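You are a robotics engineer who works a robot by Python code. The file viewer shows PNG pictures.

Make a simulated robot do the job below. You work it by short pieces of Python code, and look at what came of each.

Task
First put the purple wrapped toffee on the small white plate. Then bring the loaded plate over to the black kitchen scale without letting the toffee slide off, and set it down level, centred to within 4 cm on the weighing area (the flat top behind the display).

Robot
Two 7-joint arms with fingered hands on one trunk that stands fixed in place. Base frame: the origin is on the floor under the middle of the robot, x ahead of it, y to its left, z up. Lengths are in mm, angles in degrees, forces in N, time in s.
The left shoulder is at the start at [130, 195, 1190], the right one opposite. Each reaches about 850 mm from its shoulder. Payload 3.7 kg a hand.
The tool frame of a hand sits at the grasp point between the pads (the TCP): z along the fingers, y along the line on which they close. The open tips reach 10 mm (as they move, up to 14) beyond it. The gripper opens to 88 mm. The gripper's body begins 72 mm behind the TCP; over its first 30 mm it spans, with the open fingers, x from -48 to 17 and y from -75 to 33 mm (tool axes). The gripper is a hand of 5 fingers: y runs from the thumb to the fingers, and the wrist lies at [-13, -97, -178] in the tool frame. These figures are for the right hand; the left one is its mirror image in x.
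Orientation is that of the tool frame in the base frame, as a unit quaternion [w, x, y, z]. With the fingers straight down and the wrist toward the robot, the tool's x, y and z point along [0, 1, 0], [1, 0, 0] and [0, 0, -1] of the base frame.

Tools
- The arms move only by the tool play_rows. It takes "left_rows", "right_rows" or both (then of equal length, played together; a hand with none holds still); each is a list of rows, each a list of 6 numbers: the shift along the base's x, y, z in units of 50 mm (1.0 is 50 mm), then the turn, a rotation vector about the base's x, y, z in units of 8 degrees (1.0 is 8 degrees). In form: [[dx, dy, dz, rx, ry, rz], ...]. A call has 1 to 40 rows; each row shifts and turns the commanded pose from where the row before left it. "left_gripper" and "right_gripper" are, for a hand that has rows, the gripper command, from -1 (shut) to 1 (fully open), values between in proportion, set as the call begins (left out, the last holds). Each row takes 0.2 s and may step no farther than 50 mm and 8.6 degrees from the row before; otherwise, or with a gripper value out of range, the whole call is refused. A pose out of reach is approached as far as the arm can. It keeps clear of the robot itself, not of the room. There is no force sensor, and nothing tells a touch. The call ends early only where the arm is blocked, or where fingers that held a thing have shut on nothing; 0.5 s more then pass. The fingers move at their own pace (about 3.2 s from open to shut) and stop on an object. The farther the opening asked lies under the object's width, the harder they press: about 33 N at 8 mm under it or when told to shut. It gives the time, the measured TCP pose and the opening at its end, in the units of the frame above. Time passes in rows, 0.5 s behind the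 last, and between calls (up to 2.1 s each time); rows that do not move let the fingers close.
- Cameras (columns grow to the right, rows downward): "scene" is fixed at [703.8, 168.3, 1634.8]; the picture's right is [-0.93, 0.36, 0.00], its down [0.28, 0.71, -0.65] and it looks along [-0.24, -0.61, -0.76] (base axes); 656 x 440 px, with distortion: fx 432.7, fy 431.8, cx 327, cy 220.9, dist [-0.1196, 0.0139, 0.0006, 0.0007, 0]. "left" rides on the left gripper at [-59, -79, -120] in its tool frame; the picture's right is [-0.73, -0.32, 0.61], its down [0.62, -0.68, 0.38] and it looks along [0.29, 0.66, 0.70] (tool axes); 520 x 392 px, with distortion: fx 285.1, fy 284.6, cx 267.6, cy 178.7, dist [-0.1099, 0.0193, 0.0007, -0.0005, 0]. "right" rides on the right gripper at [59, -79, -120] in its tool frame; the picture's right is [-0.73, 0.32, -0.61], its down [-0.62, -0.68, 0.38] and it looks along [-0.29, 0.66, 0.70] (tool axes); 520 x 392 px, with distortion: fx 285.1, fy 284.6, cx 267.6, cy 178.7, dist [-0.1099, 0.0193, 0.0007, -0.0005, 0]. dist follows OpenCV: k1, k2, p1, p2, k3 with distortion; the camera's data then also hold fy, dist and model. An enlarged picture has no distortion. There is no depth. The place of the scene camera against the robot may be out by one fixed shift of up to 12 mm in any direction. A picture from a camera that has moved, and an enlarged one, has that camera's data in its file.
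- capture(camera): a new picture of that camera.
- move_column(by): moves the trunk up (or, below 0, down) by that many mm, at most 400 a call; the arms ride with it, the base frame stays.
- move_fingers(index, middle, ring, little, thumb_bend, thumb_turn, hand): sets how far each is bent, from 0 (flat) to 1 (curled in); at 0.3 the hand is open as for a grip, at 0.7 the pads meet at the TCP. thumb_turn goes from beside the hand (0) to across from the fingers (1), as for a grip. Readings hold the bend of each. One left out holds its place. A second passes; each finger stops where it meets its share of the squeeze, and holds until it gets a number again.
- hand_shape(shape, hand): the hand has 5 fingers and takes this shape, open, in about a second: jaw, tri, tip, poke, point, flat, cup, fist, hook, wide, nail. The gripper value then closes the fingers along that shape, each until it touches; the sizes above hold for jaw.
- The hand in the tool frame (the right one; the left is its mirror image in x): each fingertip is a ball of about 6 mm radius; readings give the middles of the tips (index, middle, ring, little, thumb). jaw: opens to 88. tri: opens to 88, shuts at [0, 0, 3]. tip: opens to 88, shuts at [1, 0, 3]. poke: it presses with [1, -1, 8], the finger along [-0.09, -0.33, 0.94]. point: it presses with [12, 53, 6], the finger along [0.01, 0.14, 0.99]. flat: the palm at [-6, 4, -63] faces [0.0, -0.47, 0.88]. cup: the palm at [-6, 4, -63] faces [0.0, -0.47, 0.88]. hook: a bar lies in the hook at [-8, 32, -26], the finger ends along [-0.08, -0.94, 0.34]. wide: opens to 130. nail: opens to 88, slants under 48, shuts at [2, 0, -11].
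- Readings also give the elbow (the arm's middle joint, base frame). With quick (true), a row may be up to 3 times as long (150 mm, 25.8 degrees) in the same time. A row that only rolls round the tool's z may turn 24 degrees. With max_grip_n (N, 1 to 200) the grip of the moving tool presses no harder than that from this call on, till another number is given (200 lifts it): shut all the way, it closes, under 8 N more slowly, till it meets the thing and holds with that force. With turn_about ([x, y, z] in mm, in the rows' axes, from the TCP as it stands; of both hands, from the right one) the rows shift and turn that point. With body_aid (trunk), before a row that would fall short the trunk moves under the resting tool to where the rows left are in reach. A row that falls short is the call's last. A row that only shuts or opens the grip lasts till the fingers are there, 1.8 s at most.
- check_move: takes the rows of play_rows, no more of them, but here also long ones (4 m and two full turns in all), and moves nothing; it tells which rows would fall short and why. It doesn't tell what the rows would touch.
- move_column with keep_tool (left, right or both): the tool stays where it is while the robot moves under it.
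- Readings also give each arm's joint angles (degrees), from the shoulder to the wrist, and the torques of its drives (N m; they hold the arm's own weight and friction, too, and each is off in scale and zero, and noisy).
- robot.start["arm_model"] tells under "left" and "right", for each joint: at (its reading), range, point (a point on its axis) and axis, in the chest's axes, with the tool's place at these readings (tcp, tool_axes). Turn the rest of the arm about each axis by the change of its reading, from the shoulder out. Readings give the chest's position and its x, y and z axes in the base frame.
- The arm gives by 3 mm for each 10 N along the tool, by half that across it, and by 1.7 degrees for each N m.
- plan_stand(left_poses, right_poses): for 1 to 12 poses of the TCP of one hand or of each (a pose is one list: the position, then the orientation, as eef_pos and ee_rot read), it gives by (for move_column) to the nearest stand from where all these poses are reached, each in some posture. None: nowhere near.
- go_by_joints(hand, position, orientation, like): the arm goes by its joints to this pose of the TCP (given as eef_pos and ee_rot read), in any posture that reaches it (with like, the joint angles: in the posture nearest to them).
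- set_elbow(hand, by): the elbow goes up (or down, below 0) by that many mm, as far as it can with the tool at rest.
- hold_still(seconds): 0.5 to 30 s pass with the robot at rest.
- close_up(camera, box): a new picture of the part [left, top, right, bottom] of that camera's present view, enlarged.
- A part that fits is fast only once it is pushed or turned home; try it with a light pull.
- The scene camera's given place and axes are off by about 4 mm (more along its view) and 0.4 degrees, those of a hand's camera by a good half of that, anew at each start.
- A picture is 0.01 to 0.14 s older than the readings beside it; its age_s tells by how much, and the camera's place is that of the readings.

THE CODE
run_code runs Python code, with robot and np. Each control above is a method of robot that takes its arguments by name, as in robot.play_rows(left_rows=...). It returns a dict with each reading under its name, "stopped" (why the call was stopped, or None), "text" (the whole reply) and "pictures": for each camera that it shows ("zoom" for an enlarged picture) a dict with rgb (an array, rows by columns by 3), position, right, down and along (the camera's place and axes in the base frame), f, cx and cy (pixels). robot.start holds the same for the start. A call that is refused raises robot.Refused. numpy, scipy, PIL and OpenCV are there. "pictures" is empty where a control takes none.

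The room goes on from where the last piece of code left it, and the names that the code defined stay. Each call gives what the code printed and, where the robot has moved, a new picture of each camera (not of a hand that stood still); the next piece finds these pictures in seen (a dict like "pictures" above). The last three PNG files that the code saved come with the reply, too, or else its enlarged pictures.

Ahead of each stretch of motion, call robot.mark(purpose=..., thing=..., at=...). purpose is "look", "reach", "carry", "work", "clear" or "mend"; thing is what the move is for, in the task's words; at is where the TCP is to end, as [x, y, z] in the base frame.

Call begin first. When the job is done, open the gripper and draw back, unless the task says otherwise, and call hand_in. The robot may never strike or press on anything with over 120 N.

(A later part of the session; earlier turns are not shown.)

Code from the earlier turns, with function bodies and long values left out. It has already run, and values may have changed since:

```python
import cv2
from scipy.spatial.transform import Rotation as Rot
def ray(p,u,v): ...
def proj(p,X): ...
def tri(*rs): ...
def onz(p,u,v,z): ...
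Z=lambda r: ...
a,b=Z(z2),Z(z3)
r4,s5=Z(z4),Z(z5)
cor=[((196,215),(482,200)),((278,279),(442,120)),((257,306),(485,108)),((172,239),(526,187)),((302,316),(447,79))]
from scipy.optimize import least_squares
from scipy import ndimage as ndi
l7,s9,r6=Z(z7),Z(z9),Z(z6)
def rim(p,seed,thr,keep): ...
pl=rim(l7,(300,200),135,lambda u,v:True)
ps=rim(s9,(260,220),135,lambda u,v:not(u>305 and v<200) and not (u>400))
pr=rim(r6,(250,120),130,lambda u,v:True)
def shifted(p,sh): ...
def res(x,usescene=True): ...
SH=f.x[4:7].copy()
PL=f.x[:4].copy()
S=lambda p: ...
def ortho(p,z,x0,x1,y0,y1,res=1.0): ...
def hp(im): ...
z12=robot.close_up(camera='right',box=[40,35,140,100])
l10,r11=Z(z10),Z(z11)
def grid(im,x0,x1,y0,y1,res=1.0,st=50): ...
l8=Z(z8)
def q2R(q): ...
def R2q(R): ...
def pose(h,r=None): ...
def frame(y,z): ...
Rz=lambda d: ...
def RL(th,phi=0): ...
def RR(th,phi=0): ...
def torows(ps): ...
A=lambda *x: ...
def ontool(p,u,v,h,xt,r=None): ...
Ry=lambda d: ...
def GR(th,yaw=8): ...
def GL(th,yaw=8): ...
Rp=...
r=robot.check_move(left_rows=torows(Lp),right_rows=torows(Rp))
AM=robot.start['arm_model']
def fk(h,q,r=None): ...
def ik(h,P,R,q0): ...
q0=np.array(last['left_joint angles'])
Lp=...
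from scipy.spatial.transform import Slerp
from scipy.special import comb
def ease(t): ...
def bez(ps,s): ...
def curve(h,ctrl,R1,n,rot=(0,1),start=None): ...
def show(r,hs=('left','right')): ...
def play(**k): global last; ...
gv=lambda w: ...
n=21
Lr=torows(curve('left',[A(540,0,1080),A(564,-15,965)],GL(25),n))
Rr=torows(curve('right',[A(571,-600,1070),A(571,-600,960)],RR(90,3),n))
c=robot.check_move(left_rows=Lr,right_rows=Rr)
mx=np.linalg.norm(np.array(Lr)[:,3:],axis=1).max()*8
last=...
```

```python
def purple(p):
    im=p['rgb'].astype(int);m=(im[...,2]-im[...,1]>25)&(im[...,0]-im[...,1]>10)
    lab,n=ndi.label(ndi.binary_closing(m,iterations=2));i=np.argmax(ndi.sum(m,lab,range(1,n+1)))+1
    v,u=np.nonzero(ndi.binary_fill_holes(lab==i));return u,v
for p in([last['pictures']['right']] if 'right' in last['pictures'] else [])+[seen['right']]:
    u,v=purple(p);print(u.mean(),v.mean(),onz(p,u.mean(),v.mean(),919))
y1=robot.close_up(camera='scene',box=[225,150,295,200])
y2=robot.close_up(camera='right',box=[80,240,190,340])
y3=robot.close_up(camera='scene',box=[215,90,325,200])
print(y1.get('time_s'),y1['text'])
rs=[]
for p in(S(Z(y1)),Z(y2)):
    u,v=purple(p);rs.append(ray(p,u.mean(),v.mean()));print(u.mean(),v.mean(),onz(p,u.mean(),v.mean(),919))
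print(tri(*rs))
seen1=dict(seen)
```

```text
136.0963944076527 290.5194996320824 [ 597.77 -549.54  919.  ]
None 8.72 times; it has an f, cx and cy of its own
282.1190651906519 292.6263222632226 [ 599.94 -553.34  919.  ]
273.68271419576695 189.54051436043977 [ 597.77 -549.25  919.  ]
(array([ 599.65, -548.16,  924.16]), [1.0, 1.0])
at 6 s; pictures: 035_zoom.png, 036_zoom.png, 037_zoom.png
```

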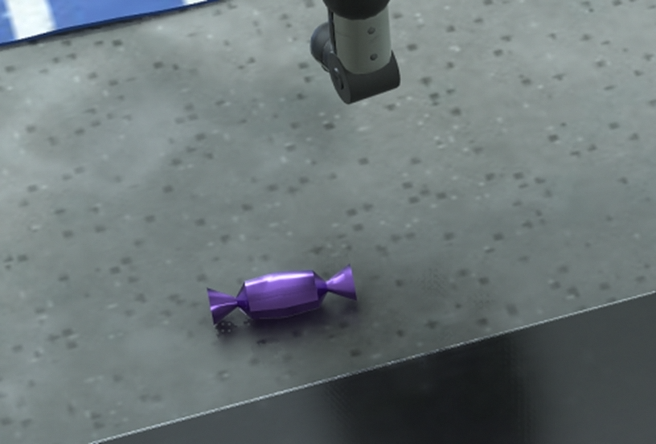

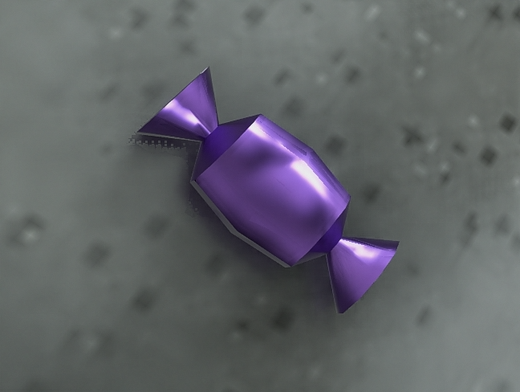

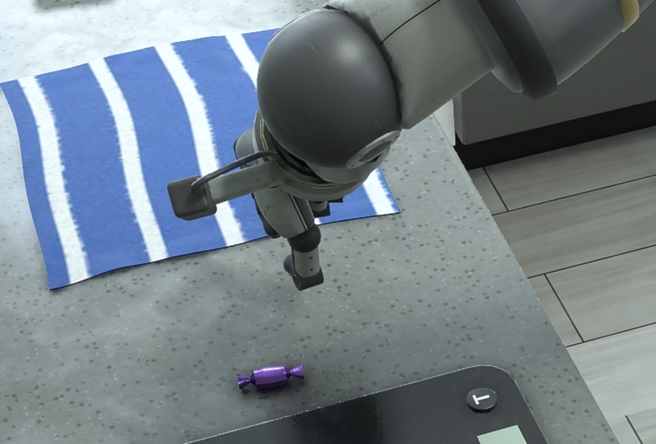

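```python
views=[] # (image, camera, posekey)
st0=robot.start; st1=last
for p in(r4,r6,b,Z(z12)): views.append((p,'right',0))
for p in(l7,l8,l10): views.append((p,'left',0))
for bx in([0,130,200,280],[40,240,240,390],[150,270,350,391],[100,100,290,250]): views.append((Z(robot.close_up(camera='right',box=bx)),'right',1))
for bx in([290,130,500,290],[160,260,340,391]): views.append((Z(robot.close_up(camera='left',box=bx)),'left',1))
sviews=[Z(robot.close_up(camera='scene',box=bx)) for bx in([190,135,320,222],[250,215,390,305],[190,215,300,300],[240,320,390,420],[290,150,400,250])]
states={0:st0,1:st1}
def patch(p,c,hw,res=0.5,z=913.):
    xs=np.arange(-hw,hw+1e-6,res);X,Y=np.meshgrid(c[0]+xs,c[1]+xs,indexing='ij')
    W=np.stack([X.ravel(),Y.ravel(),np.full(X.size,z)],1)
    if ((W-p['position'])@p['along']).min()<10: return None
    uv=proj(p,W).astype(np.float32);H,Wd=p['rgb'].shape[:2]
    if uv.min()<1 or uv[:,0].max()>Wd-2 or uv[:,1].max()>H-2: return None
    im=cv2.remap(p['rgb'],uv[:,0].reshape(X.shape),uv[:,1].reshape(X.shape),cv2.INTER_CUBIC)
    return im
def oncounter(x,y):
    return 437<x<700 and -675<y<-42 and not(455<x<705 and -535<y<-322) and np.hypot(x-560,y+180)>116
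matches=[]
for vi,(p,h,k) in enumerate(views):
    cnt=0
    for x in range(440,700,14):
        for y in range(-670,-40,14):
            if not oncounter(x,y): continue
            Ap=patch(p,(x,y),9)
            if Ap is None: continue
            Ah=hp(Ap).astype(np.float32)
            if Ap.mean(2).std()>14: continue
            best=None
            for sp in sviews:
                Bp=patch(S(sp),(x,y),17)
                if Bp is None: continue
                m=cv2.matchTemplate(hp(Bp).astype(np.float32),Ah,cv2.TM_CCOEFF_NORMED);i=np.unravel_index(m.argmax(),m.shape)
                if m.max()>0.68 and (best is None or m.max()>best[0]): best=(m.max(),sp,(np.array(i)-16)*0.5)
            if best:
                matches.append((h,k,ray(p,*proj(p,[x,y,913])[0]),ray(best[1],*proj(S(best[1]),[x+best[2][0],y+best[2][1],913])[0]),best[2]));cnt+=1
    print(vi,h,k,cnt,np.median([m[4] for m in matches[-cnt:]],0) if cnt else None)
y4=robot.close_up(camera='left',box=[190,140,330,300])
y5=robot.close_up(camera='right',box=[200,140,380,330])
y6=robot.close_up(camera='scene',box=[340,360,440,439])
```

```text
0 right 0 65 [0. 0.]
1 right 0 23 [0. 0.]
2 right 0 15 [-0.5 -0.5]
3 right 0 5 [0. 0.]
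4 left 0 39 [1. 0.]
5 left 0 28 [ 0.5 -0.5]
6 left 0 0 None
7 right 1 30 [ 2.5 -4.5]
8 right 1 7 [ 2.  -4.5]
9 right 1 24 [ 2.  -4.5]
10 right 1 34 [ 2. -5.]
11 left 1 29 [1.  3.5]
12 left 1 0 None
at 6 s; pictures: 049_zoom.png, 050_zoom.png, 051_zoom.png
```

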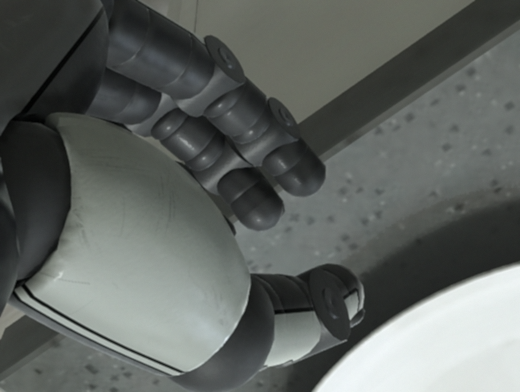

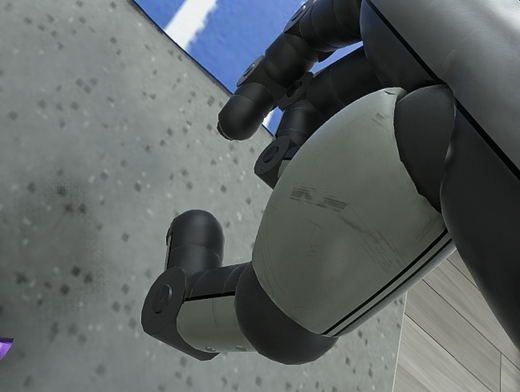

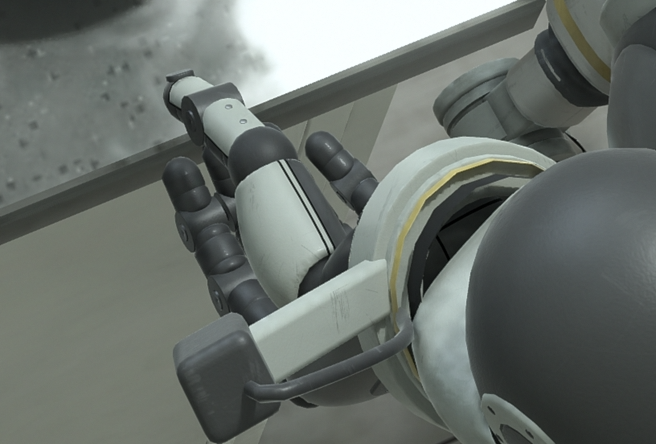

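```python
l4,r5,s6=Z(y4),Z(y5),Z(y6)
tipobs=[('left',1,l4,'left',0,(302,174)),('left',1,l4,'left',1,(260,207)),('right',1,r5,'right',0,(238,120)),('right',1,r5,'right',4,(196,235)),
 ('right',0,b,'right',1,(268,90)),('right',0,b,'right',2,(383,158)),('scene',1,s6,'left',0,(181,175)),('scene',1,s6,'left',3,(321,147))]
def corr(x,cam,st,k=None):
    if cam=='scene': return x[0:3],Rot.from_rotvec(np.radians(x[3:6]))
    o=6 if cam=='left' else 12;P,R=pose(cam,st)
    dp=R.apply(x[o:o+3]);dr=R.apply(x[o+3:o+6])
    if k is not None:
        j=19+6*(2*k+(cam=='right'));dp=dp+x[j:j+3];dr=dr+x[j+3:j+6]
    return dp,Rot.from_rotvec(np.radians(dr))
groups={}
for m in matches: groups.setdefault((m[0],m[1]),[]).append(m)
G={k:(v[0][2][0],np.array([m[2][1] for m in v]),v[0][3][0],np.array([m[3][1] for m in v])) for k,v in groups.items()}
def ba(x,parts=False):
    out=[];ds,Rs=corr(x,'scene',None)
    for (h,k),(o,d,so,sd) in G.items():
        dp,Rc=corr(x,h,states[k],k);o=o+dp;d=Rc.apply(d);so2=so+ds;sd2=Rs.apply(sd)
        out.append(((o+d*((x[18]-o[2])/d[:,2:]))-(so2+sd2*((x[18]-so2[2])/sd2[:,2:])))[:,:2].ravel()/0.7)
    tp=[]
    for cam,k,p,h,i,uv in tipobs:
        P,R=pose(h,states[k]);j=19+6*(2*k+(h=='right'));X=P+R.apply(states[k][h+'_fingertips'][i])+x[j:j+3]
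        dp,Rc=corr(x,cam,states[k],k);o,d=ray(p,*uv);tp.append(np.cross(X-o-dp,Rc.apply(d))/0.8)
    pri=np.r_[x[0:3]/8,x[3:6]/0.35,x[6:9]/2,x[9:12]/0.2,x[12:15]/2,x[15:18]/0.2,x[19:]/np.tile([.4,.4,.4,.1,.1,.1],4)]
    if parts: return out,tp
    return np.r_[np.concatenate(out),np.concatenate(tp),pri]
x0=np.zeros(43);x0[:3]=SH;x0[18]=913
f=least_squares(ba,x0,loss='soft_l1');X=f.x
sd=np.sqrt(np.diag(np.linalg.inv(f.jac.T@f.jac)))
print(X[:19]);print(sd[:19]);print(X[19:]);o,tp=ba(X,True);print([round(np.std(v),2) for v in o],np.array(tp))
def C(p,cam,st=None,k=None):
    dp,Rc=corr(X,cam,st or last,k);q=dict(p);q['position']=np.array(p['position'])+dp
    for n in('right','down','along'):q[n]=Rc.apply(p[n])
    return q
sa,rb=C(Z(y1),'scene'),C(Z(y2),'right',st1,1)
e1=tri(ray(sa,243,302),ray(rb,214,136));e2=tri(ray(sa,323,287),ray(rb,332,243));print(e1,e2)
zc=(e1[0][2]+e2[0][2])/2
print('width',np.linalg.norm(onz(rb,236,233,zc)-onz(rb,313,152,zc)))
def res2(x):
    out=[]
    for p,pts in((C(l7,'left',st0,0),pl),(C(s9,'scene'),ps),(C(r6,'right',st0,0),pr)):
        for u,v in pts:
            Xp=onz(p,u,v,x[2]);out.append(np.hypot(Xp[0]-x[0],Xp[1]-x[1])-x[3])
    return np.array(out)
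g=least_squares(res2,PL,loss='soft_l1');print('plate',g.x,g.fun.std())
for pr_,ps_ in cor: print(tri(ray(C(r4,'right',st0,0),*pr_),ray(C(s5,'scene'),*ps_)))
```

```text
[ -0.08   6.65  -7.12   0.34  -0.01   0.    -0.49   0.68  -2.16   0.08
   0.02   0.09   2.29   1.39  -0.3   -0.05  -0.11   0.05 914.57]
[1.33 0.98 1.58 0.07 0.08 0.07 0.8  0.82 0.84 0.14 0.13 0.12 0.47 0.48
 0.62 0.12 0.09 0.1  0.7 ]
[ 0.08 -0.01 -0.25  0.02  0.02  0.   -0.06 -0.11 -0.43 -0.02  0.08 -0.
 -0.03  0.14  0.21  0.   -0.03  0.01  0.01 -0.03  0.6  -0.11  0.   -0.01]
[np.float64(0.27), np.float64(1.5), np.float64(0.25), np.float64(0.21)] [[-0.38 -0.09  0.16]
 [ 0.27 -0.79  0.35]
 [ 0.71 -0.26 -0.1 ]
 [-0.06 -0.    0.03]
 [-0.6  -0.23 -0.49]
 [-0.3  -0.17 -0.2 ]
 [-0.9   0.45  0.06]
 [ 0.45  0.46 -0.24]]
(array([ 610.54, -552.6 ,  918.95]), [0.5, 0.5]) (array([ 588.64, -549.48,  919.95]), [0.3, 0.3])
width 13.920743469485403
plate [ 560.2  -179.94  935.11   99.84] 0.23258858456424913
(array([ 506.2 , -389.82,  932.78]), [0.1, 0.1])
(array([ 506.58, -449.82,  932.93]), [0.4, 0.4])
(array([ 482.18, -449.51,  932.79]), [0.0, 0.0])
(array([ 482.43, -389.52,  933.38]), [0.2, 0.2])
(array([ 494.53, -474.69,  935.39]), [0.0, 0.0])
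at 6 s; pictures: none, as the robot has not moved
```

```python
ZC=X[18];PL=g.x.copy();ZS=933.0
r5c=C(r5,'right',st1,1)
for n,uv,xt in[('thumb IP',(163,298),8),('thumb IP',(163,298),6),('disc edge',(141,322),8),('index DIP',(253,72),9),('nail',(219,130),2),('th nail',(168,232),4)]:
    print(n,ontool(r5c,*uv,'right',xt))
P,R=pose('right')
t=tri(ray(sa,337,76),ray(r5c,163,298));print(t,R.inv().apply(t[0]-P))
print('scale edge',onz(sa,300,388,933),onz(sa,500,333,933),onz(C(r4,'right',st0,0),380,275,933))
```

```text
thumb IP [  8.   -39.8  -21.62]
thumb IP [  6.   -38.27 -17.82]
disc edge [  8.   -44.23 -16.85]
index DIP [  9.    23.81 -22.81]
nail [ 2.   16.85 -3.47]
th nail [  4.   -18.34  -3.53]
(array([ 574.45, -562.39,  978.68]), [0.0, 0.0]) [  5.72 -38.05 -17.27]
scale edge [ 606.32 -502.84  933.  ] [ 553.01 -503.22  933.  ] [ 564.85 -505.88  933.  ]
at 6 s; pictures: none, as the robot has not moved
```

```python
TOF=A(599.6,-551.0,919.5)
robot.mark(purpose='reach',thing='purple wrapped toffee',at=[599,-551,924])
last=robot.hand_shape(shape='tip',hand='right');show(last,['right'])
Rg=RR(90,-8);T=TOF-Rg.apply([1,0,0]);T[2]=926
Rr=torows(curve('right',[T+[0,0,38],T+[0,0,30],T],Rg,14,rot=(0,0.7)))
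play(right_rows=Rr,right_gripper=gv(26))
y1=robot.close_up(camera='scene',box=[225,150,295,200])
y2=robot.close_up(camera='right',box=[200,160,330,290])
```

```text
t 6.5 stopped None chest [110.8, 0.2, 1196.4]
right [570.9, -600.8, 961.4] [0.0, 1.0, 0.029, 0.0] w 82.4 tip [0.3, 0.93, 0.95, 0.96, 0.35, 0.98]
  tips [[-0.3, 49.6, 1.9], [-7.0, -2.9, -38.6], [-20.6, -5.4, -46.8], [-30.1, -7.7, -52.5], [1.4, -48.9, 2.2]]
  q [-41.4, 112.6, 33.5, 80.9, 68.2, -72.7, 104.5] tq [12.41, 7.48, 7.03, -2.68, -0.36, -0.04, 0.04] el [262.7, -496.2, 1246.7]
t 9.5 stopped None chest [110.8, 0.2, 1196.4]
left [564.2, -14.9, 966.8] [0.057, -0.034, 0.843, -0.534] w 20.1 jaw [0.62, 0.62, 0.62, 0.62, 0.6, 1.0]
  tips [[-5.5, 15.4, 2.8], [8.9, 15.0, 2.8], [22.6, 15.7, 0.2], [35.2, 17.1, -9.6], [-0.2, -15.8, 2.4]]
  q [79.5, 37.0, -69.1, 110.9, 76.2, -73.3, 164.2] tq [13.14, 1.31, 8.48, 2.48, -0.04, 0.16, -0.03] el [388.4, 371.0, 1074.6]
right [597.8, -549.4, 926.5] [0.0, 0.998, -0.068, 0.0] w 26.2 tip [0.57, 0.93, 0.95, 0.96, 0.58, 1.0]
  tips [[-0.2, 19.0, 2.9], [-7.0, -2.9, -38.6], [-20.6, -5.4, -46.8], [-30.1, -7.7, -52.5], [0.3, -20.6, 3.1]]
  q [-52.0, 123.9, 36.1, 75.9, 76.4, -75.4, 119.9] tq [14.72, 4.9, 6.02, -3.01, -0.4, -0.13, 0.06] el [323.9, -459.0, 1245.6]
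at 10 s; pictures: scene, right, 054_zoom.png, 055_zoom.png
```

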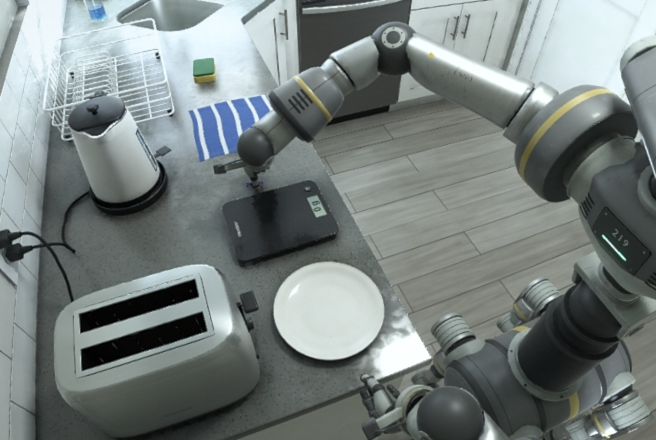

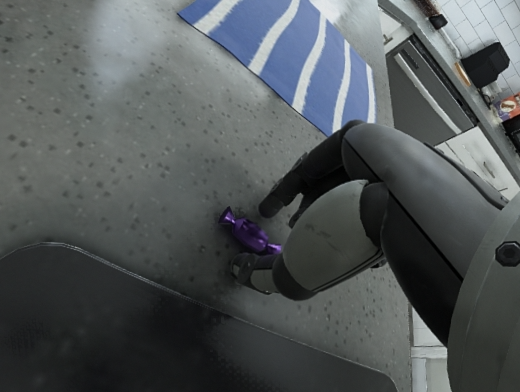

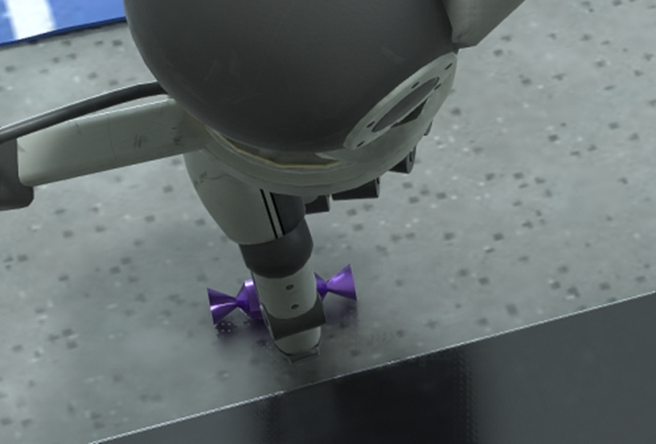

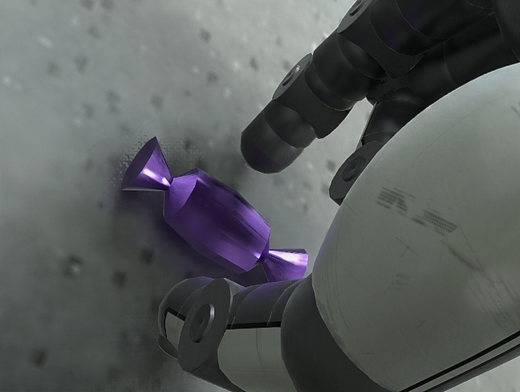

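```python
p=C(Z(y2),'right');c=(onz(p,168,184,919.5)+onz(p,264,257,919.5))/2;print(c)
P,R=pose('right');d=np.r_[(c[:2]+TOF[:2])/2-P[:2],923.9-P[2]];print(d)
play(right_rows=[list(d/50)+[0,0,0]])
play(right_rows=[[0]*6]*5,right_gripper=-1,max_grip_n=8)
if 7<last['right_gripper_width']<17:
    robot.mark(purpose='carry',thing='purple wrapped toffee',at=[560,-180,932])
    play(right_rows=[[0,0,v/50,0,0,0] for v in(4,8,8,10,10)])
y2=robot.close_up(camera='right',box=[200,160,330,290])
y3=robot.close_up(camera='left',box=[255,220,490,391])
y1=robot.close_up(camera='scene',box=[260,250,400,370])
```

```text
[ 600.83 -551.81  919.5 ]
[ 2.41 -2.01 -2.6 ]
t 10.0 stopped None chest [109.8, 0.0, 1196.3]
left [563.9, -14.6, 967.1] [0.058, -0.035, 0.842, -0.534] w 20.1 jaw [0.62, 0.62, 0.62, 0.62, 0.6, 1.0]
  tips [[-5.5, 15.4, 2.8], [8.9, 15.0, 2.8], [22.6, 15.7, 0.2], [35.2, 17.1, -9.6], [-0.2, -15.8, 2.4]]
  q [79.5, 37.0, -69.1, 110.9, 76.2, -73.3, 164.2] tq [12.48, 0.71, 8.51, 1.92, -0.03, 0.24, 0.01] el [387.7, 373.6, 1077.4]
right [600.6, -551.2, 924.4] [0.0, 0.998, -0.068, 0.0] w 26.4 tip [0.58, 0.93, 0.95, 0.96, 0.58, 1.0]
  tips [[-0.2, 19.0, 2.9], [-7.0, -2.9, -38.6], [-20.6, -5.4, -46.8], [-30.1, -7.7, -52.5], [-0.8, -20.6, 2.7]]
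  q [-52.9, 124.4, 36.3, 74.7, 76.7, -74.8, 119.5] tq [13.72, 4.48, 5.87, -3.64, -0.18, 0.04, 0.04] el [325.4, -460.3, 1244.3]
t 12.4 stopped None chest [109.6, -0.1, 1196.3]
left [563.7, -14.7, 967.1] [0.058, -0.035, 0.842, -0.534] w 20.1 jaw [0.62, 0.62, 0.62, 0.62, 0.6, 1.0]
  tips [[-5.5, 15.4, 2.8], [8.9, 15.0, 2.8], [22.6, 15.7, 0.2], [35.2, 17.1, -9.6], [-0.2, -15.8, 2.4]]
  q [79.5, 37.0, -69.1, 110.9, 76.2, -73.3, 164.2] tq [12.84, 1.88, 8.41, 2.62, -0.07, 0.09, -0.06] el [389.7, 371.8, 1077.1]
right [599.9, -553.1, 924.5] [0.001, 0.998, -0.07, 0.002] w 4.0 tip [0.64, 0.99, 1.0, 1.0, 0.67, 1.0]
  tips [[1.7, 9.8, 4.1], [-7.0, -3.0, -47.4], [-20.8, -6.7, -51.7], [-29.5, -6.3, -56.5], [0.2, -10.4, 2.2]]
  q [-52.7, 124.3, 36.2, 74.7, 76.6, -75.0, 119.6] tq [13.69, 4.14, 5.78, -2.55, 0.09, 0.33, 0.01] el [325.4, -460.3, 1244.3]
at 12 s; pictures: scene, right, 059_zoom.png, 060_zoom.png, 061_zoom.png
```

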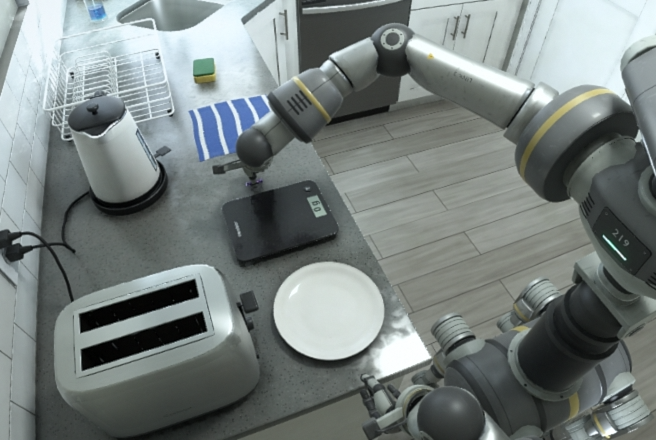

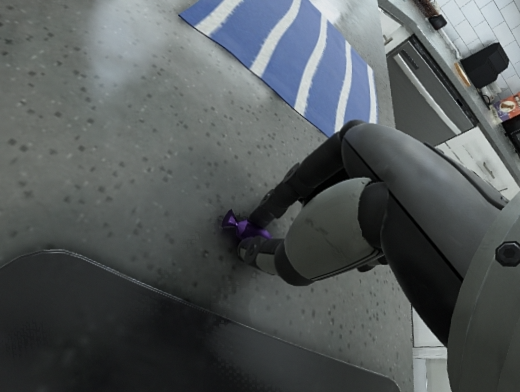

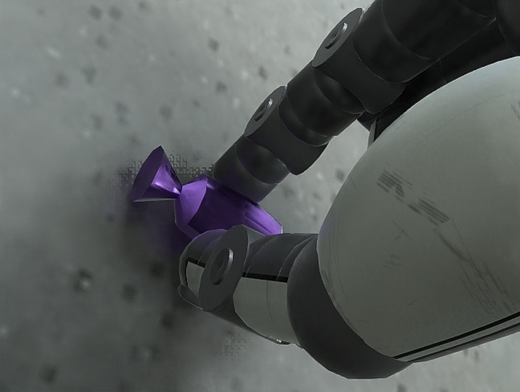

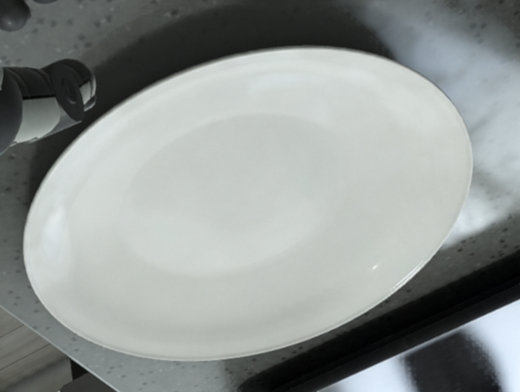

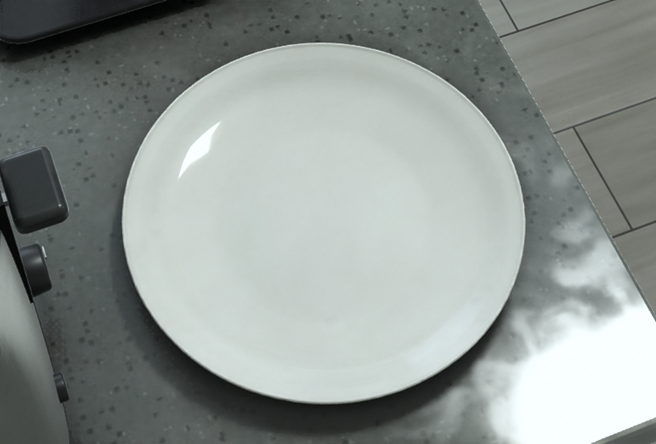

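```python
pw=C(Z(y3),'left')
wp=[(116,232),(125,190),(160,148),(200,125),(255,113),(300,124),(195,277),(140,266),(250,265)]
gw=least_squares(lambda x:[np.hypot(*(onz(pw,u,v,x[0])[:2]-PL[:2]))-x[1] for u,v in wp],[920,50]);print(gw.x,gw.fun)
pts=rim(pw,(240,200),140,lambda u,v:u<420)
gq=least_squares(lambda x:[np.hypot(*(onz(pw,u,v,x[2])[:2]-x[:2]))-PL[3] for u,v in pts],PL[:3],loss='soft_l1');print(gq.x)
robot.mark(purpose='carry',thing='purple wrapped toffee',at=[560,-180,932])
play(right_rows=[[0,0,v/50,0,0,0] for v in(3,6,8,10,10)])
y2=robot.close_up(camera='right',box=[200,160,330,290])
y1=robot.close_up(camera='scene',box=[225,145,295,195])
```

```text
[919.83  54.06] [ 2.59 -0.02 -0.17  0.04 -0.2  -3.13  0.66  4.   -3.79]
[ 560.29 -180.93  933.92]
t 13.9 stopped None chest [110.1, -0.4, 1196.2]
left [564.1, -14.9, 967.0] [0.057, -0.034, 0.843, -0.534] w 20.1 jaw [0.62, 0.62, 0.62, 0.62, 0.6, 1.0]
  tips [[-5.5, 15.4, 2.8], [8.9, 15.0, 2.8], [22.6, 15.7, 0.2], [35.2, 17.1, -9.6], [-0.2, -15.8, 2.4]]
  q [79.5, 37.0, -69.1, 110.9, 76.2, -73.3, 164.2] tq [12.88, 1.03, 8.87, 2.31, -0.04, 0.09, 0.03] el [389.7, 371.8, 1077.1]
right [600.0, -552.5, 960.7] [0.0, 0.998, -0.069, 0.0] w 4.0 tip [0.64, 1.0, 1.0, 1.0, 0.67, 1.0]
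  tips [[1.7, 9.8, 4.1], [-7.1, -2.5, -49.3], [-21.2, -4.3, -54.6], [-31.8, -4.7, -59.9], [1.1, -10.2, 3.7]]
  q [-47.6, 123.3, 36.1, 76.2, 77.1, -78.6, 117.1] tq [15.22, 6.15, 6.51, -3.47, -0.24, -0.19, -0.02] el [313.4, -463.7, 1256.7]
at 14 s; pictures: scene, right, 064_zoom.png, 065_zoom.png
```

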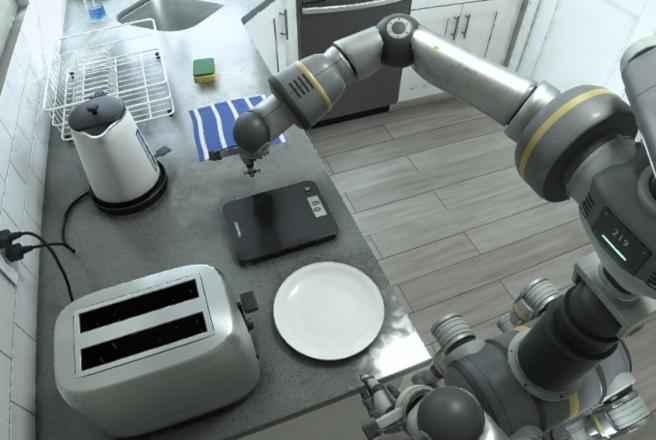

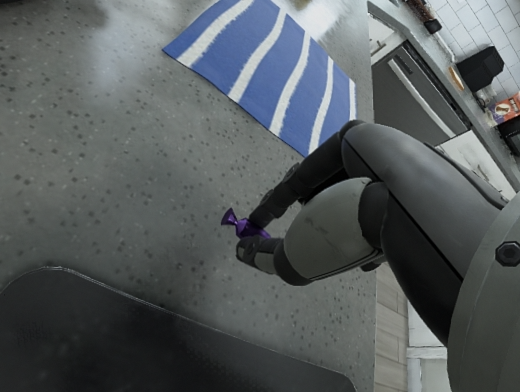

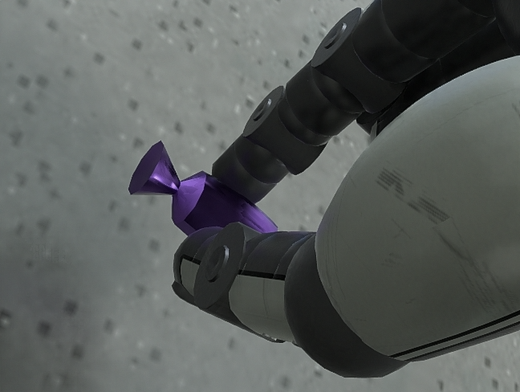

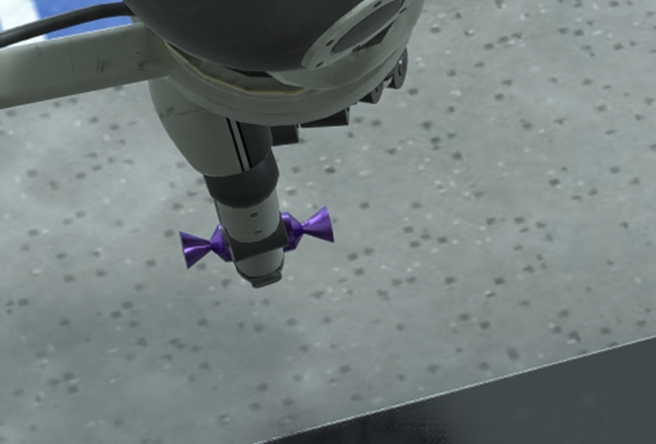

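```python
T=A(559,-180,933)
cv=curve('right',[A(585,-530,985),A(556,-300,985),A(558,-180,1000),T],RR(80,0),18)
print([p.round() for p,_ in cv][::2])
Rr=torows(cv);c=robot.check_move(right_rows=Rr);print(c['text'])
if c['text'].startswith('every'):
    play(right_rows=Rr)
    y2=robot.close_up(camera='right',box=[200,160,330,290])
    y3=robot.close_up(camera='left',box=[310,255,420,345])
    y1=robot.close_up(camera='scene',box=[260,250,400,370])
```

```text
[array([ 600., -552.,  961.]), array([ 598., -549.,  964.]), array([ 592., -527.,  970.]), array([ 582., -471.,  978.]), array([ 571., -383.,  983.]), array([ 563., -291.,  983.]), array([ 559., -223.,  975.]), array([ 559., -190.,  958.]), array([ 559., -181.,  941.]), array([ 559., -180.,  933.])]
every row is in reach
right fingertips at the last pose, as now bent (base frame): [[561.0, -189.0, 927.0], [552.0, -186.0, 981.0], [538.0, -185.0, 987.0], [528.0, -185.0, 992.0], [560.0, -169.0, 931.0]]
t 17.9 stopped None chest [110.0, -0.4, 1196.5]
left [564.2, -14.8, 967.0] [0.058, -0.035, 0.843, -0.534] w 20.1 jaw [0.62, 0.62, 0.62, 0.62, 0.6, 1.0]
  tips [[-5.5, 15.4, 2.8], [8.9, 15.0, 2.8], [22.6, 15.7, 0.2], [35.2, 17.1, -9.6], [-0.2, -15.8, 2.4]]
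  q [79.5, 37.0, -69.1, 110.8, 76.3, -73.2, 164.1] tq [12.48, 0.73, 8.73, 2.23, -0.03, 0.13, -0.07] el [386.2, 373.3, 1078.9]
right [559.3, -180.7, 932.7] [-0.085, 0.996, -0.004, 0.001] w 4.3 tip [0.64, 1.0, 1.0, 1.0, 0.66, 1.0]
  tips [[1.7, 9.8, 4.1], [-7.1, -2.5, -49.3], [-21.2, -4.3, -54.6], [-31.8, -4.7, -59.9], [2.5, -9.2, 1.7]]
  q [-57.2, 146.8, 55.7, 106.7, 87.8, -88.2, 160.4] tq [16.27, 1.01, 6.76, -0.96, 0.1, -0.01, 0.0] el [410.6, -355.3, 1264.7]
at 18 s; pictures: scene, right, 069_zoom.png, 070_zoom.png, 071_zoom.png
```

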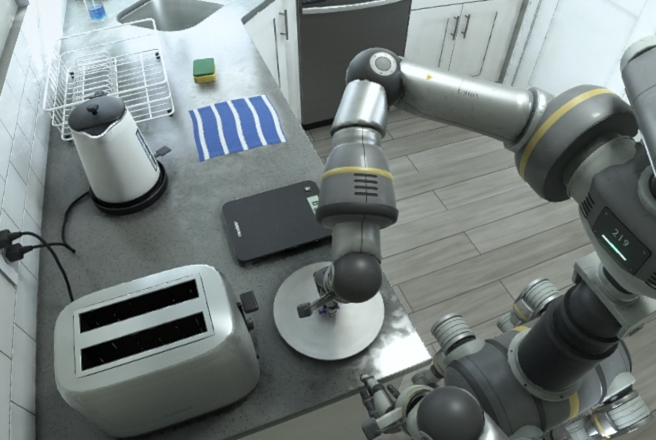

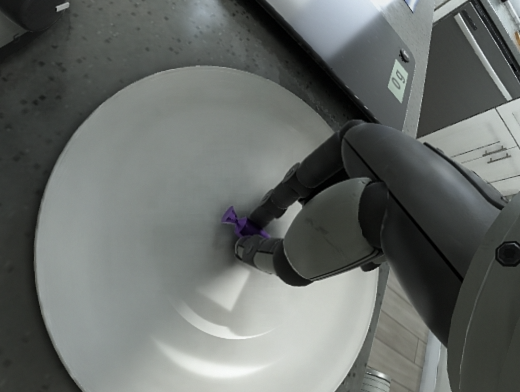

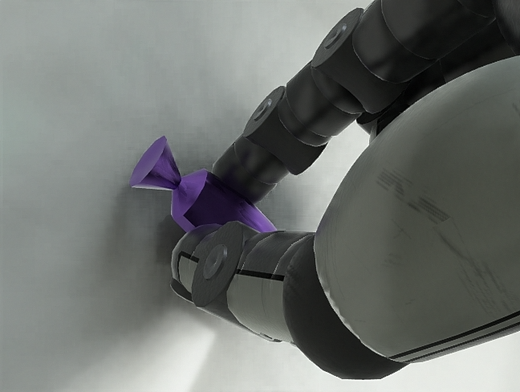

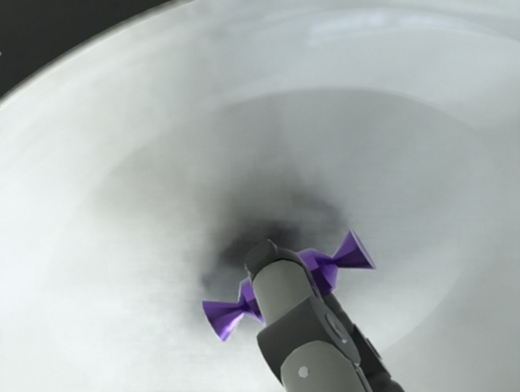

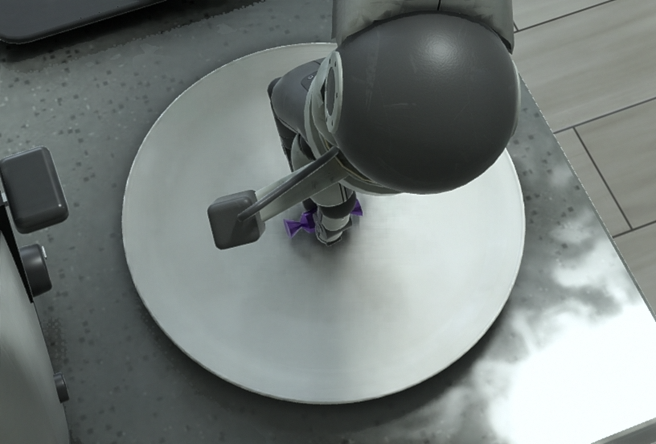

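```python
robot.mark(purpose='clear',thing='purple wrapped toffee',at=[560,-215,985])
last=robot.play_rows(right_rows=[[0]*6]*2,right_gripper=gv(21));show(last,['right'])
play(right_rows=torows(curve('right',[A(559,-183,965),A(560,-215,985)],GR(68,3),7)))
y1=robot.close_up(camera='scene',box=[260,250,400,370])
Lp=[pose('left')]+[(p,GL(25)) for p in(A(564,-60,945),A(564,-89,938),A(564,-89,970),A(580,-200,970),A(598,-327,970),A(598,-327,945),A(598,-290,955))]
Rp=[pose('right')]+[(p,GR(40)) for p in(A(564,-295,950),A(564,-267,937),A(564,-267,970),A(580,-380,970),A(598,-505,970),A(598,-505,945),A(598,-540,960))]
print(robot.check_move(left_rows=torows(Lp),right_rows=torows(Rp))['text'])
```

```text
t 20.2 stopped None chest [109.8, -0.4, 1196.4]
right [559.0, -181.2, 933.1] [-0.084, 0.996, -0.004, 0.001] w 21.7 tip [0.59, 0.93, 0.95, 0.96, 0.6, 1.0]
  tips [[1.0, 17.8, 3.0], [-6.5, -2.7, -38.9], [-21.1, -6.7, -47.2], [-31.3, -7.2, -52.7], [0.7, -16.9, 3.6]]
  q [-57.1, 146.9, 55.6, 106.8, 87.8, -88.3, 160.4] tq [14.93, 0.49, 6.62, -1.23, 0.18, 0.15, -0.01] el [410.6, -355.3, 1264.7]
t 21.9 stopped None chest [110.0, -0.4, 1196.4]
left [564.2, -14.8, 967.0] [0.058, -0.035, 0.843, -0.534] w 20.1 jaw [0.62, 0.62, 0.62, 0.62, 0.6, 1.0]
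  tips [[-5.5, 15.4, 2.8], [8.9, 15.0, 2.8], [22.6, 15.7, 0.2], [35.2, 17.1, -9.6], [-0.2, -15.8, 2.4]]
  q [79.5, 37.0, -69.1, 110.9, 76.3, -73.3, 164.1] tq [13.27, 0.99, 8.76, 2.5, -0.12, 0.16, 0.06] el [386.2, 373.3, 1078.9]
right [560.1, -212.8, 985.3] [-0.191, 0.981, -0.001, 0.026] w 19.9 tip [0.6, 0.93, 0.95, 0.96, 0.6, 1.0]
  tips [[0.0, 15.8, 4.1], [-6.5, -2.7, -38.9], [-21.1, -6.7, -47.2], [-31.3, -7.2, -52.7], [0.7, -16.9, 3.6]]
  q [-50.3, 132.4, 58.0, 111.9, 90.3, -83.2, 151.5] tq [15.07, 2.21, 7.48, -1.79, -0.02, -0.2, -0.01] el [360.0, -424.2, 1276.8]
every row is in reach
left fingertips at the last pose, as now bent (base frame): [[603.0, -286.0, 939.0], [589.0, -288.0, 938.0], [575.0, -287.0, 938.0], [561.0, -279.0, 940.0], [598.0, -299.0, 967.0]]
right fingertips at the last pose, as now bent (base frame): [[598.0, -548.0, 944.0], [585.0, -569.0, 986.0], [571.0, -571.0, 992.0], [560.0, -573.0, 995.0], [599.0, -528.0, 970.0]]
at 22 s; pictures: scene, right, 075_zoom.png
```

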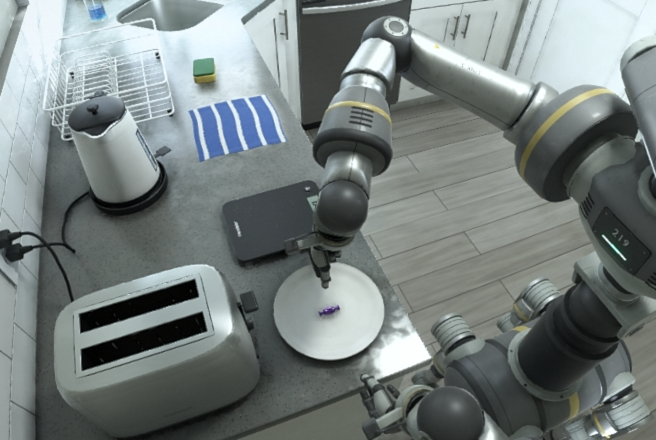

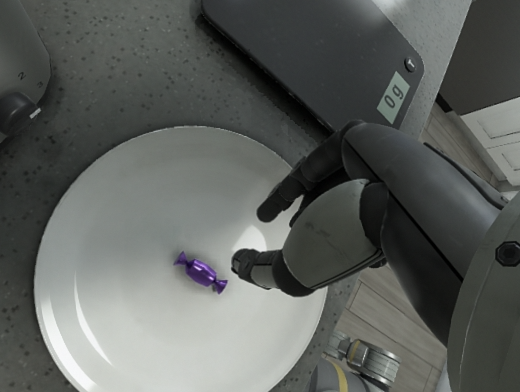

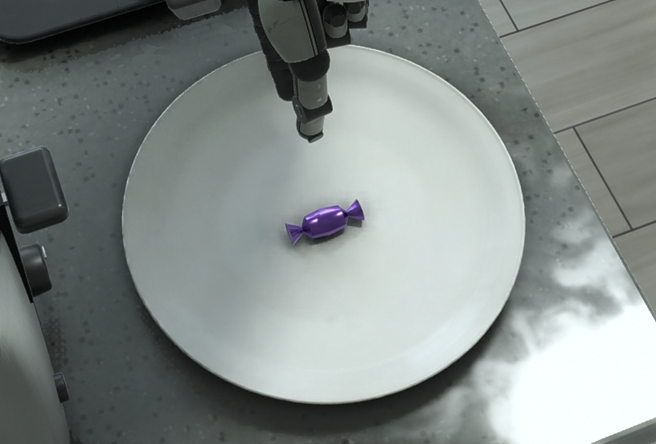

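```python
pc=C(seen['right'],'right');pts=rim(pc,(150,230),105,lambda u,v:u<150 and v>150 or (v<150 and u<250))
gq=least_squares(lambda x:[np.hypot(*(onz(pc,u,v,x[2])[:2]-x[:2]))-PL[3] for u,v in pts],PL[:3],loss='soft_l1');print(gq.x,gq.fun.std())
PC=A(560.2,-180.3)
def gp(h,r_,hh):
    R=GL(25) if h=='left' else GR(40);sg=1 if h=='left' else -1
    tip=R.apply([9*sg,15.3,2.8]);return A(PC[0]+3.5,PC[1]+sg*r_-tip[1],ZC+hh-tip[2])
TL,TR=gp('left',112,13),gp('right',112,15);print(TL,TR)
cvR=curve('right',[A(562,-270,1000),TR+[0,-6,40],TR],GR(40),16)
cvL=curve('left',[TL+[0,20,8],TL],GL(25),16)
mins=[]
for i,(P,R) in enumerate(cvR):
    w=max(20,min(88,88-27.5*(i*.2-.3)));tip=A(-9,w/2+5.5,3);mcp=A(-9,25,-70)
    F=P+R.apply([tip+(mcp-tip)*s+A(0,12*s*(1-s),0) for s in np.linspace(0,1,20)]);rad=np.minimum(6+np.arange(20)*.75,9)
    dr=np.hypot(F[:,1]+280,F[:,2]-934)-rad;dsx=np.hypot(np.maximum(F[:,1]+333,0),np.maximum(F[:,2]-933,0))-rad
    mins.append((dr.min(),dsx.min()))
print(np.array(mins).T)
c=robot.check_move(left_rows=torows(cvL),right_rows=torows(cvR));print(c['text'].split('\n')[0])
if np.min(mins)>3 and c['text'].startswith('every'):
    robot.mark(purpose='reach',thing='small white plate',at=[float(v) for v in gp('right',93,8.5).round()])
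    last=robot.hand_shape(shape='jaw',hand='right')
    play(left_rows=torows(cvL),right_rows=torows(cvR),right_gripper=gv(19))
    y1=robot.close_up(camera='scene',box=[255,215,415,385])
    y2=robot.close_up(camera='right',box=[170,130,360,320])
    y3=robot.close_up(camera='left',box=[170,130,360,320])
```

```text
[ 561.84 -180.38  935.77] 1.7730000267887576
[563.7  -71.12 943.14] [ 563.7  -285.55  943.88]
[[31.13 30.39 29.56 29.13 28.66 28.55 28.7  28.57 27.57 25.37 22.   17.86
  13.59  9.82  7.13  7.    7.15]
 [75.47 74.13 71.65 68.46 63.82 58.39 52.64 46.83 40.9  34.89 28.76 23.29
  18.46 14.28 10.97  7.84  6.86]]
every row is in reach
t 26.7 stopped None chest [109.2, 0.3, 1196.7]
left [564.6, -71.2, 943.6] [0.059, -0.037, 0.843, -0.534] w 19.0 jaw [0.62, 0.63, 0.62, 0.62, 0.6, 1.0]
  tips [[-5.5, 15.4, 2.8], [8.7, 13.5, 2.6], [22.6, 15.7, 0.2], [35.2, 17.1, -9.6], [-0.2, -15.8, 2.4]]
  q [78.5, 28.0, -71.8, 106.0, 70.4, -72.6, 168.3] tq [10.88, -1.15, 6.17, 2.43, 0.11, 0.08, 0.07] el [407.8, 328.6, 1061.5]
right [564.3, -284.2, 944.3] [-0.421, 0.904, -0.031, 0.063] w 18.6 jaw [0.61, 0.64, 0.61, 0.61, 0.6, 1.0]
  tips [[4.6, 16.0, 3.4], [-8.7, 12.6, 2.9], [-23.2, 16.0, -0.1], [-35.9, 17.9, -9.9], [-0.2, -16.5, 1.8]]
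  q [-50.3, 112.2, 49.2, 106.0, 101.9, -57.9, 126.6] tq [10.66, 2.5, 5.9, -2.22, -0.41, -0.26, 0.01] el [270.4, -497.9, 1230.0]
at 27 s; pictures: scene, right, left, 081_zoom.png, 082_zoom.png, 083_zoom.png
```

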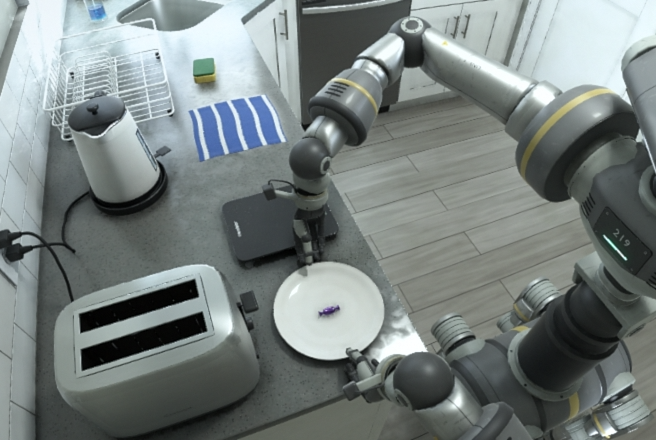

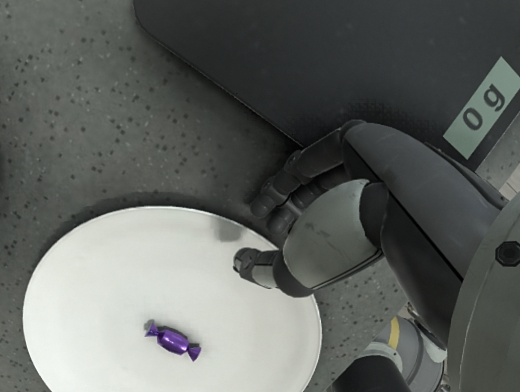

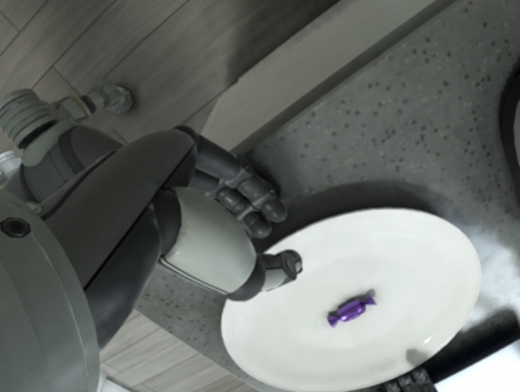

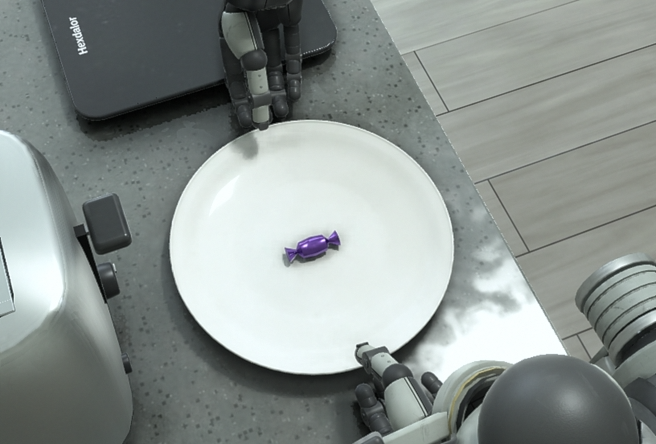

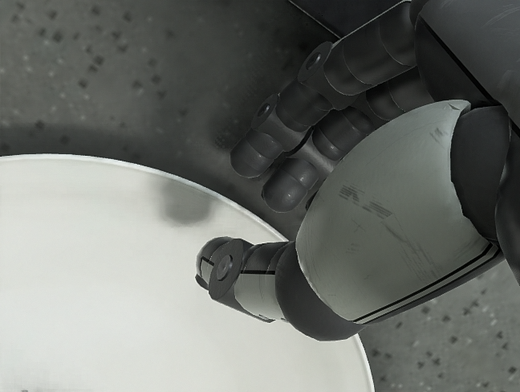

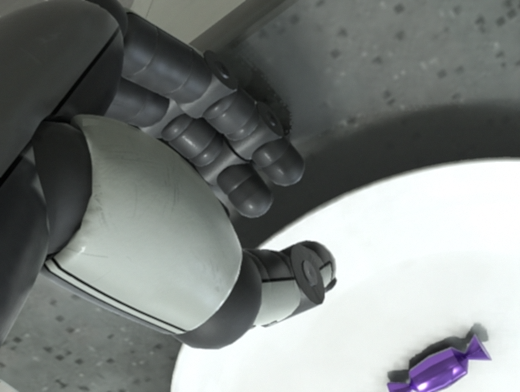

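```python
def tips(h):
    P,R=pose(h);return P+R.apply(last[h+'_fingertips'])
def platefit(ims,x0):
    # ims: list of corrected pictures; edge search near the predicted rim
    x=np.array(x0,float)
    def circ(x,t,R=PL[3]):
        return x[:3]+Rot.from_rotvec(np.radians([x[3],x[4],0])).apply(np.stack([R*np.cos(t),R*np.sin(t),0*t],1))
    for band in(14,6,3):
        obs=[]
        for p in ims:
            g=ndi.gaussian_filter(p['rgb'].astype(float).mean(2),0.7);t=np.radians(np.arange(0,360,3.));rr=np.arange(-band,band,0.2)
            UV=np.array([proj(p,circ(x,t,PL[3]+d)) for d in rr])
            for j in range(len(t)):
                uv=UV[:,j]
                if uv.min()<2 or uv[:,0].max()>g.shape[1]-3 or uv[:,1].max()>g.shape[0]-3: continue
                v=ndi.map_coordinates(g,[uv[:,1],uv[:,0]],order=1);gr=np.gradient(ndi.gaussian_filter1d(v,2));i=gr.argmin()
                if v[:max(i-4,1)].min()>115 and v[0]-v[-1]>45 and 1<i<len(rr)-2: obs.append(ray(p,*uv[i]))
        O=np.array([o for o,d in obs]);D=np.array([d for o,d in obs])
        def e(x):
            n=Rot.from_rotvec(np.radians([x[3],x[4],0])).apply([0,0,1]);Q=O+D*(((x[:3]-O)@n)/(D@n))[:,None];return np.linalg.norm(Q-x[:3],axis=1)-PL[3]
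        s=least_squares(e,x,loss='cauchy',f_scale=0.7);x=s.x
    return x,len(obs),float(np.median(abs(s.fun)))
robot.mark(purpose='reach',thing='small white plate',at=[float(v) for v in gp('right',94,8).round()])
cvL=curve('left',[gp('left',108,7.6),gp('left',102,7.6),gp('left',92,7.6)],GL(25),7)
cvR=curve('right',[gp('right',108,8.5),gp('right',103,7.6),gp('right',94,7.6)],GR(40),7)
play(left_rows=torows(cvL),right_rows=torows(cvR))
print(tips('left'),tips('right'))
y1=robot.close_up(camera='scene',box=[255,215,415,385])
y2=robot.close_up(camera='right',box=[170,130,360,320])
y3=robot.close_up(camera='left',box=[170,130,360,320])
cap=lambda c:C(robot.capture(camera=c)['pictures'][c],c)
print(platefit([C(Z(y1),'scene'),cap('left'),cap('right')],[*PL[:3],0,0]))
```

```text
t 28.6 stopped None chest [108.2, 0.7, 1196.7]
left [563.1, -85.3, 943.7] [0.061, -0.039, 0.846, -0.528] w 19.6 jaw [0.62, 0.63, 0.62, 0.62, 0.6, 1.0]
  tips [[-5.5, 15.4, 2.8], [8.7, 13.5, 2.6], [22.6, 15.7, 0.2], [35.2, 17.1, -9.6], [-0.2, -15.8, 2.4]]
  q [79.0, 25.0, -72.3, 104.4, 69.0, -73.7, 170.1] tq [5.4, -3.78, 0.72, 0.82, 0.45, 0.35, 0.1] el [414.0, 309.9, 1056.9]
right [562.3, -271.4, 939.1] [-0.421, 0.905, -0.028, 0.063] w 19.9 jaw [0.61, 0.61, 0.61, 0.61, 0.6, 1.0]
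  tips [[4.6, 16.0, 3.4], [-9.2, 15.5, 2.7], [-23.2, 16.0, -0.1], [-35.9, 17.9, -9.9], [-0.2, -16.5, 1.8]]
  q [-51.1, 113.8, 48.6, 106.9, 101.0, -56.2, 128.6] tq [9.2, 4.35, 5.69, 0.5, 0.64, 0.14, 0.0] el [281.0, -490.5, 1235.1]
[[568.92 -80.31 928.99]
 [554.85 -82.82 929.9 ]
 [540.74 -81.53 928.11]
 [526.86 -73.85 930.33]
 [563.67 -94.35 956.86]] [[ 567.36 -279.61  925.11]
 [ 553.6  -278.39  924.69]
 [ 539.34 -279.38  924.83]
 [ 525.42 -286.71  928.48]
 [ 562.31 -259.38  950.55]]
(array([ 560.41, -184.22,  933.24,   -0.03,   -0.52]), 257, 0.19986880693146247)
at 29 s; pictures: scene, right, left, 086_zoom.png, 087_zoom.png, 088_zoom.png
```

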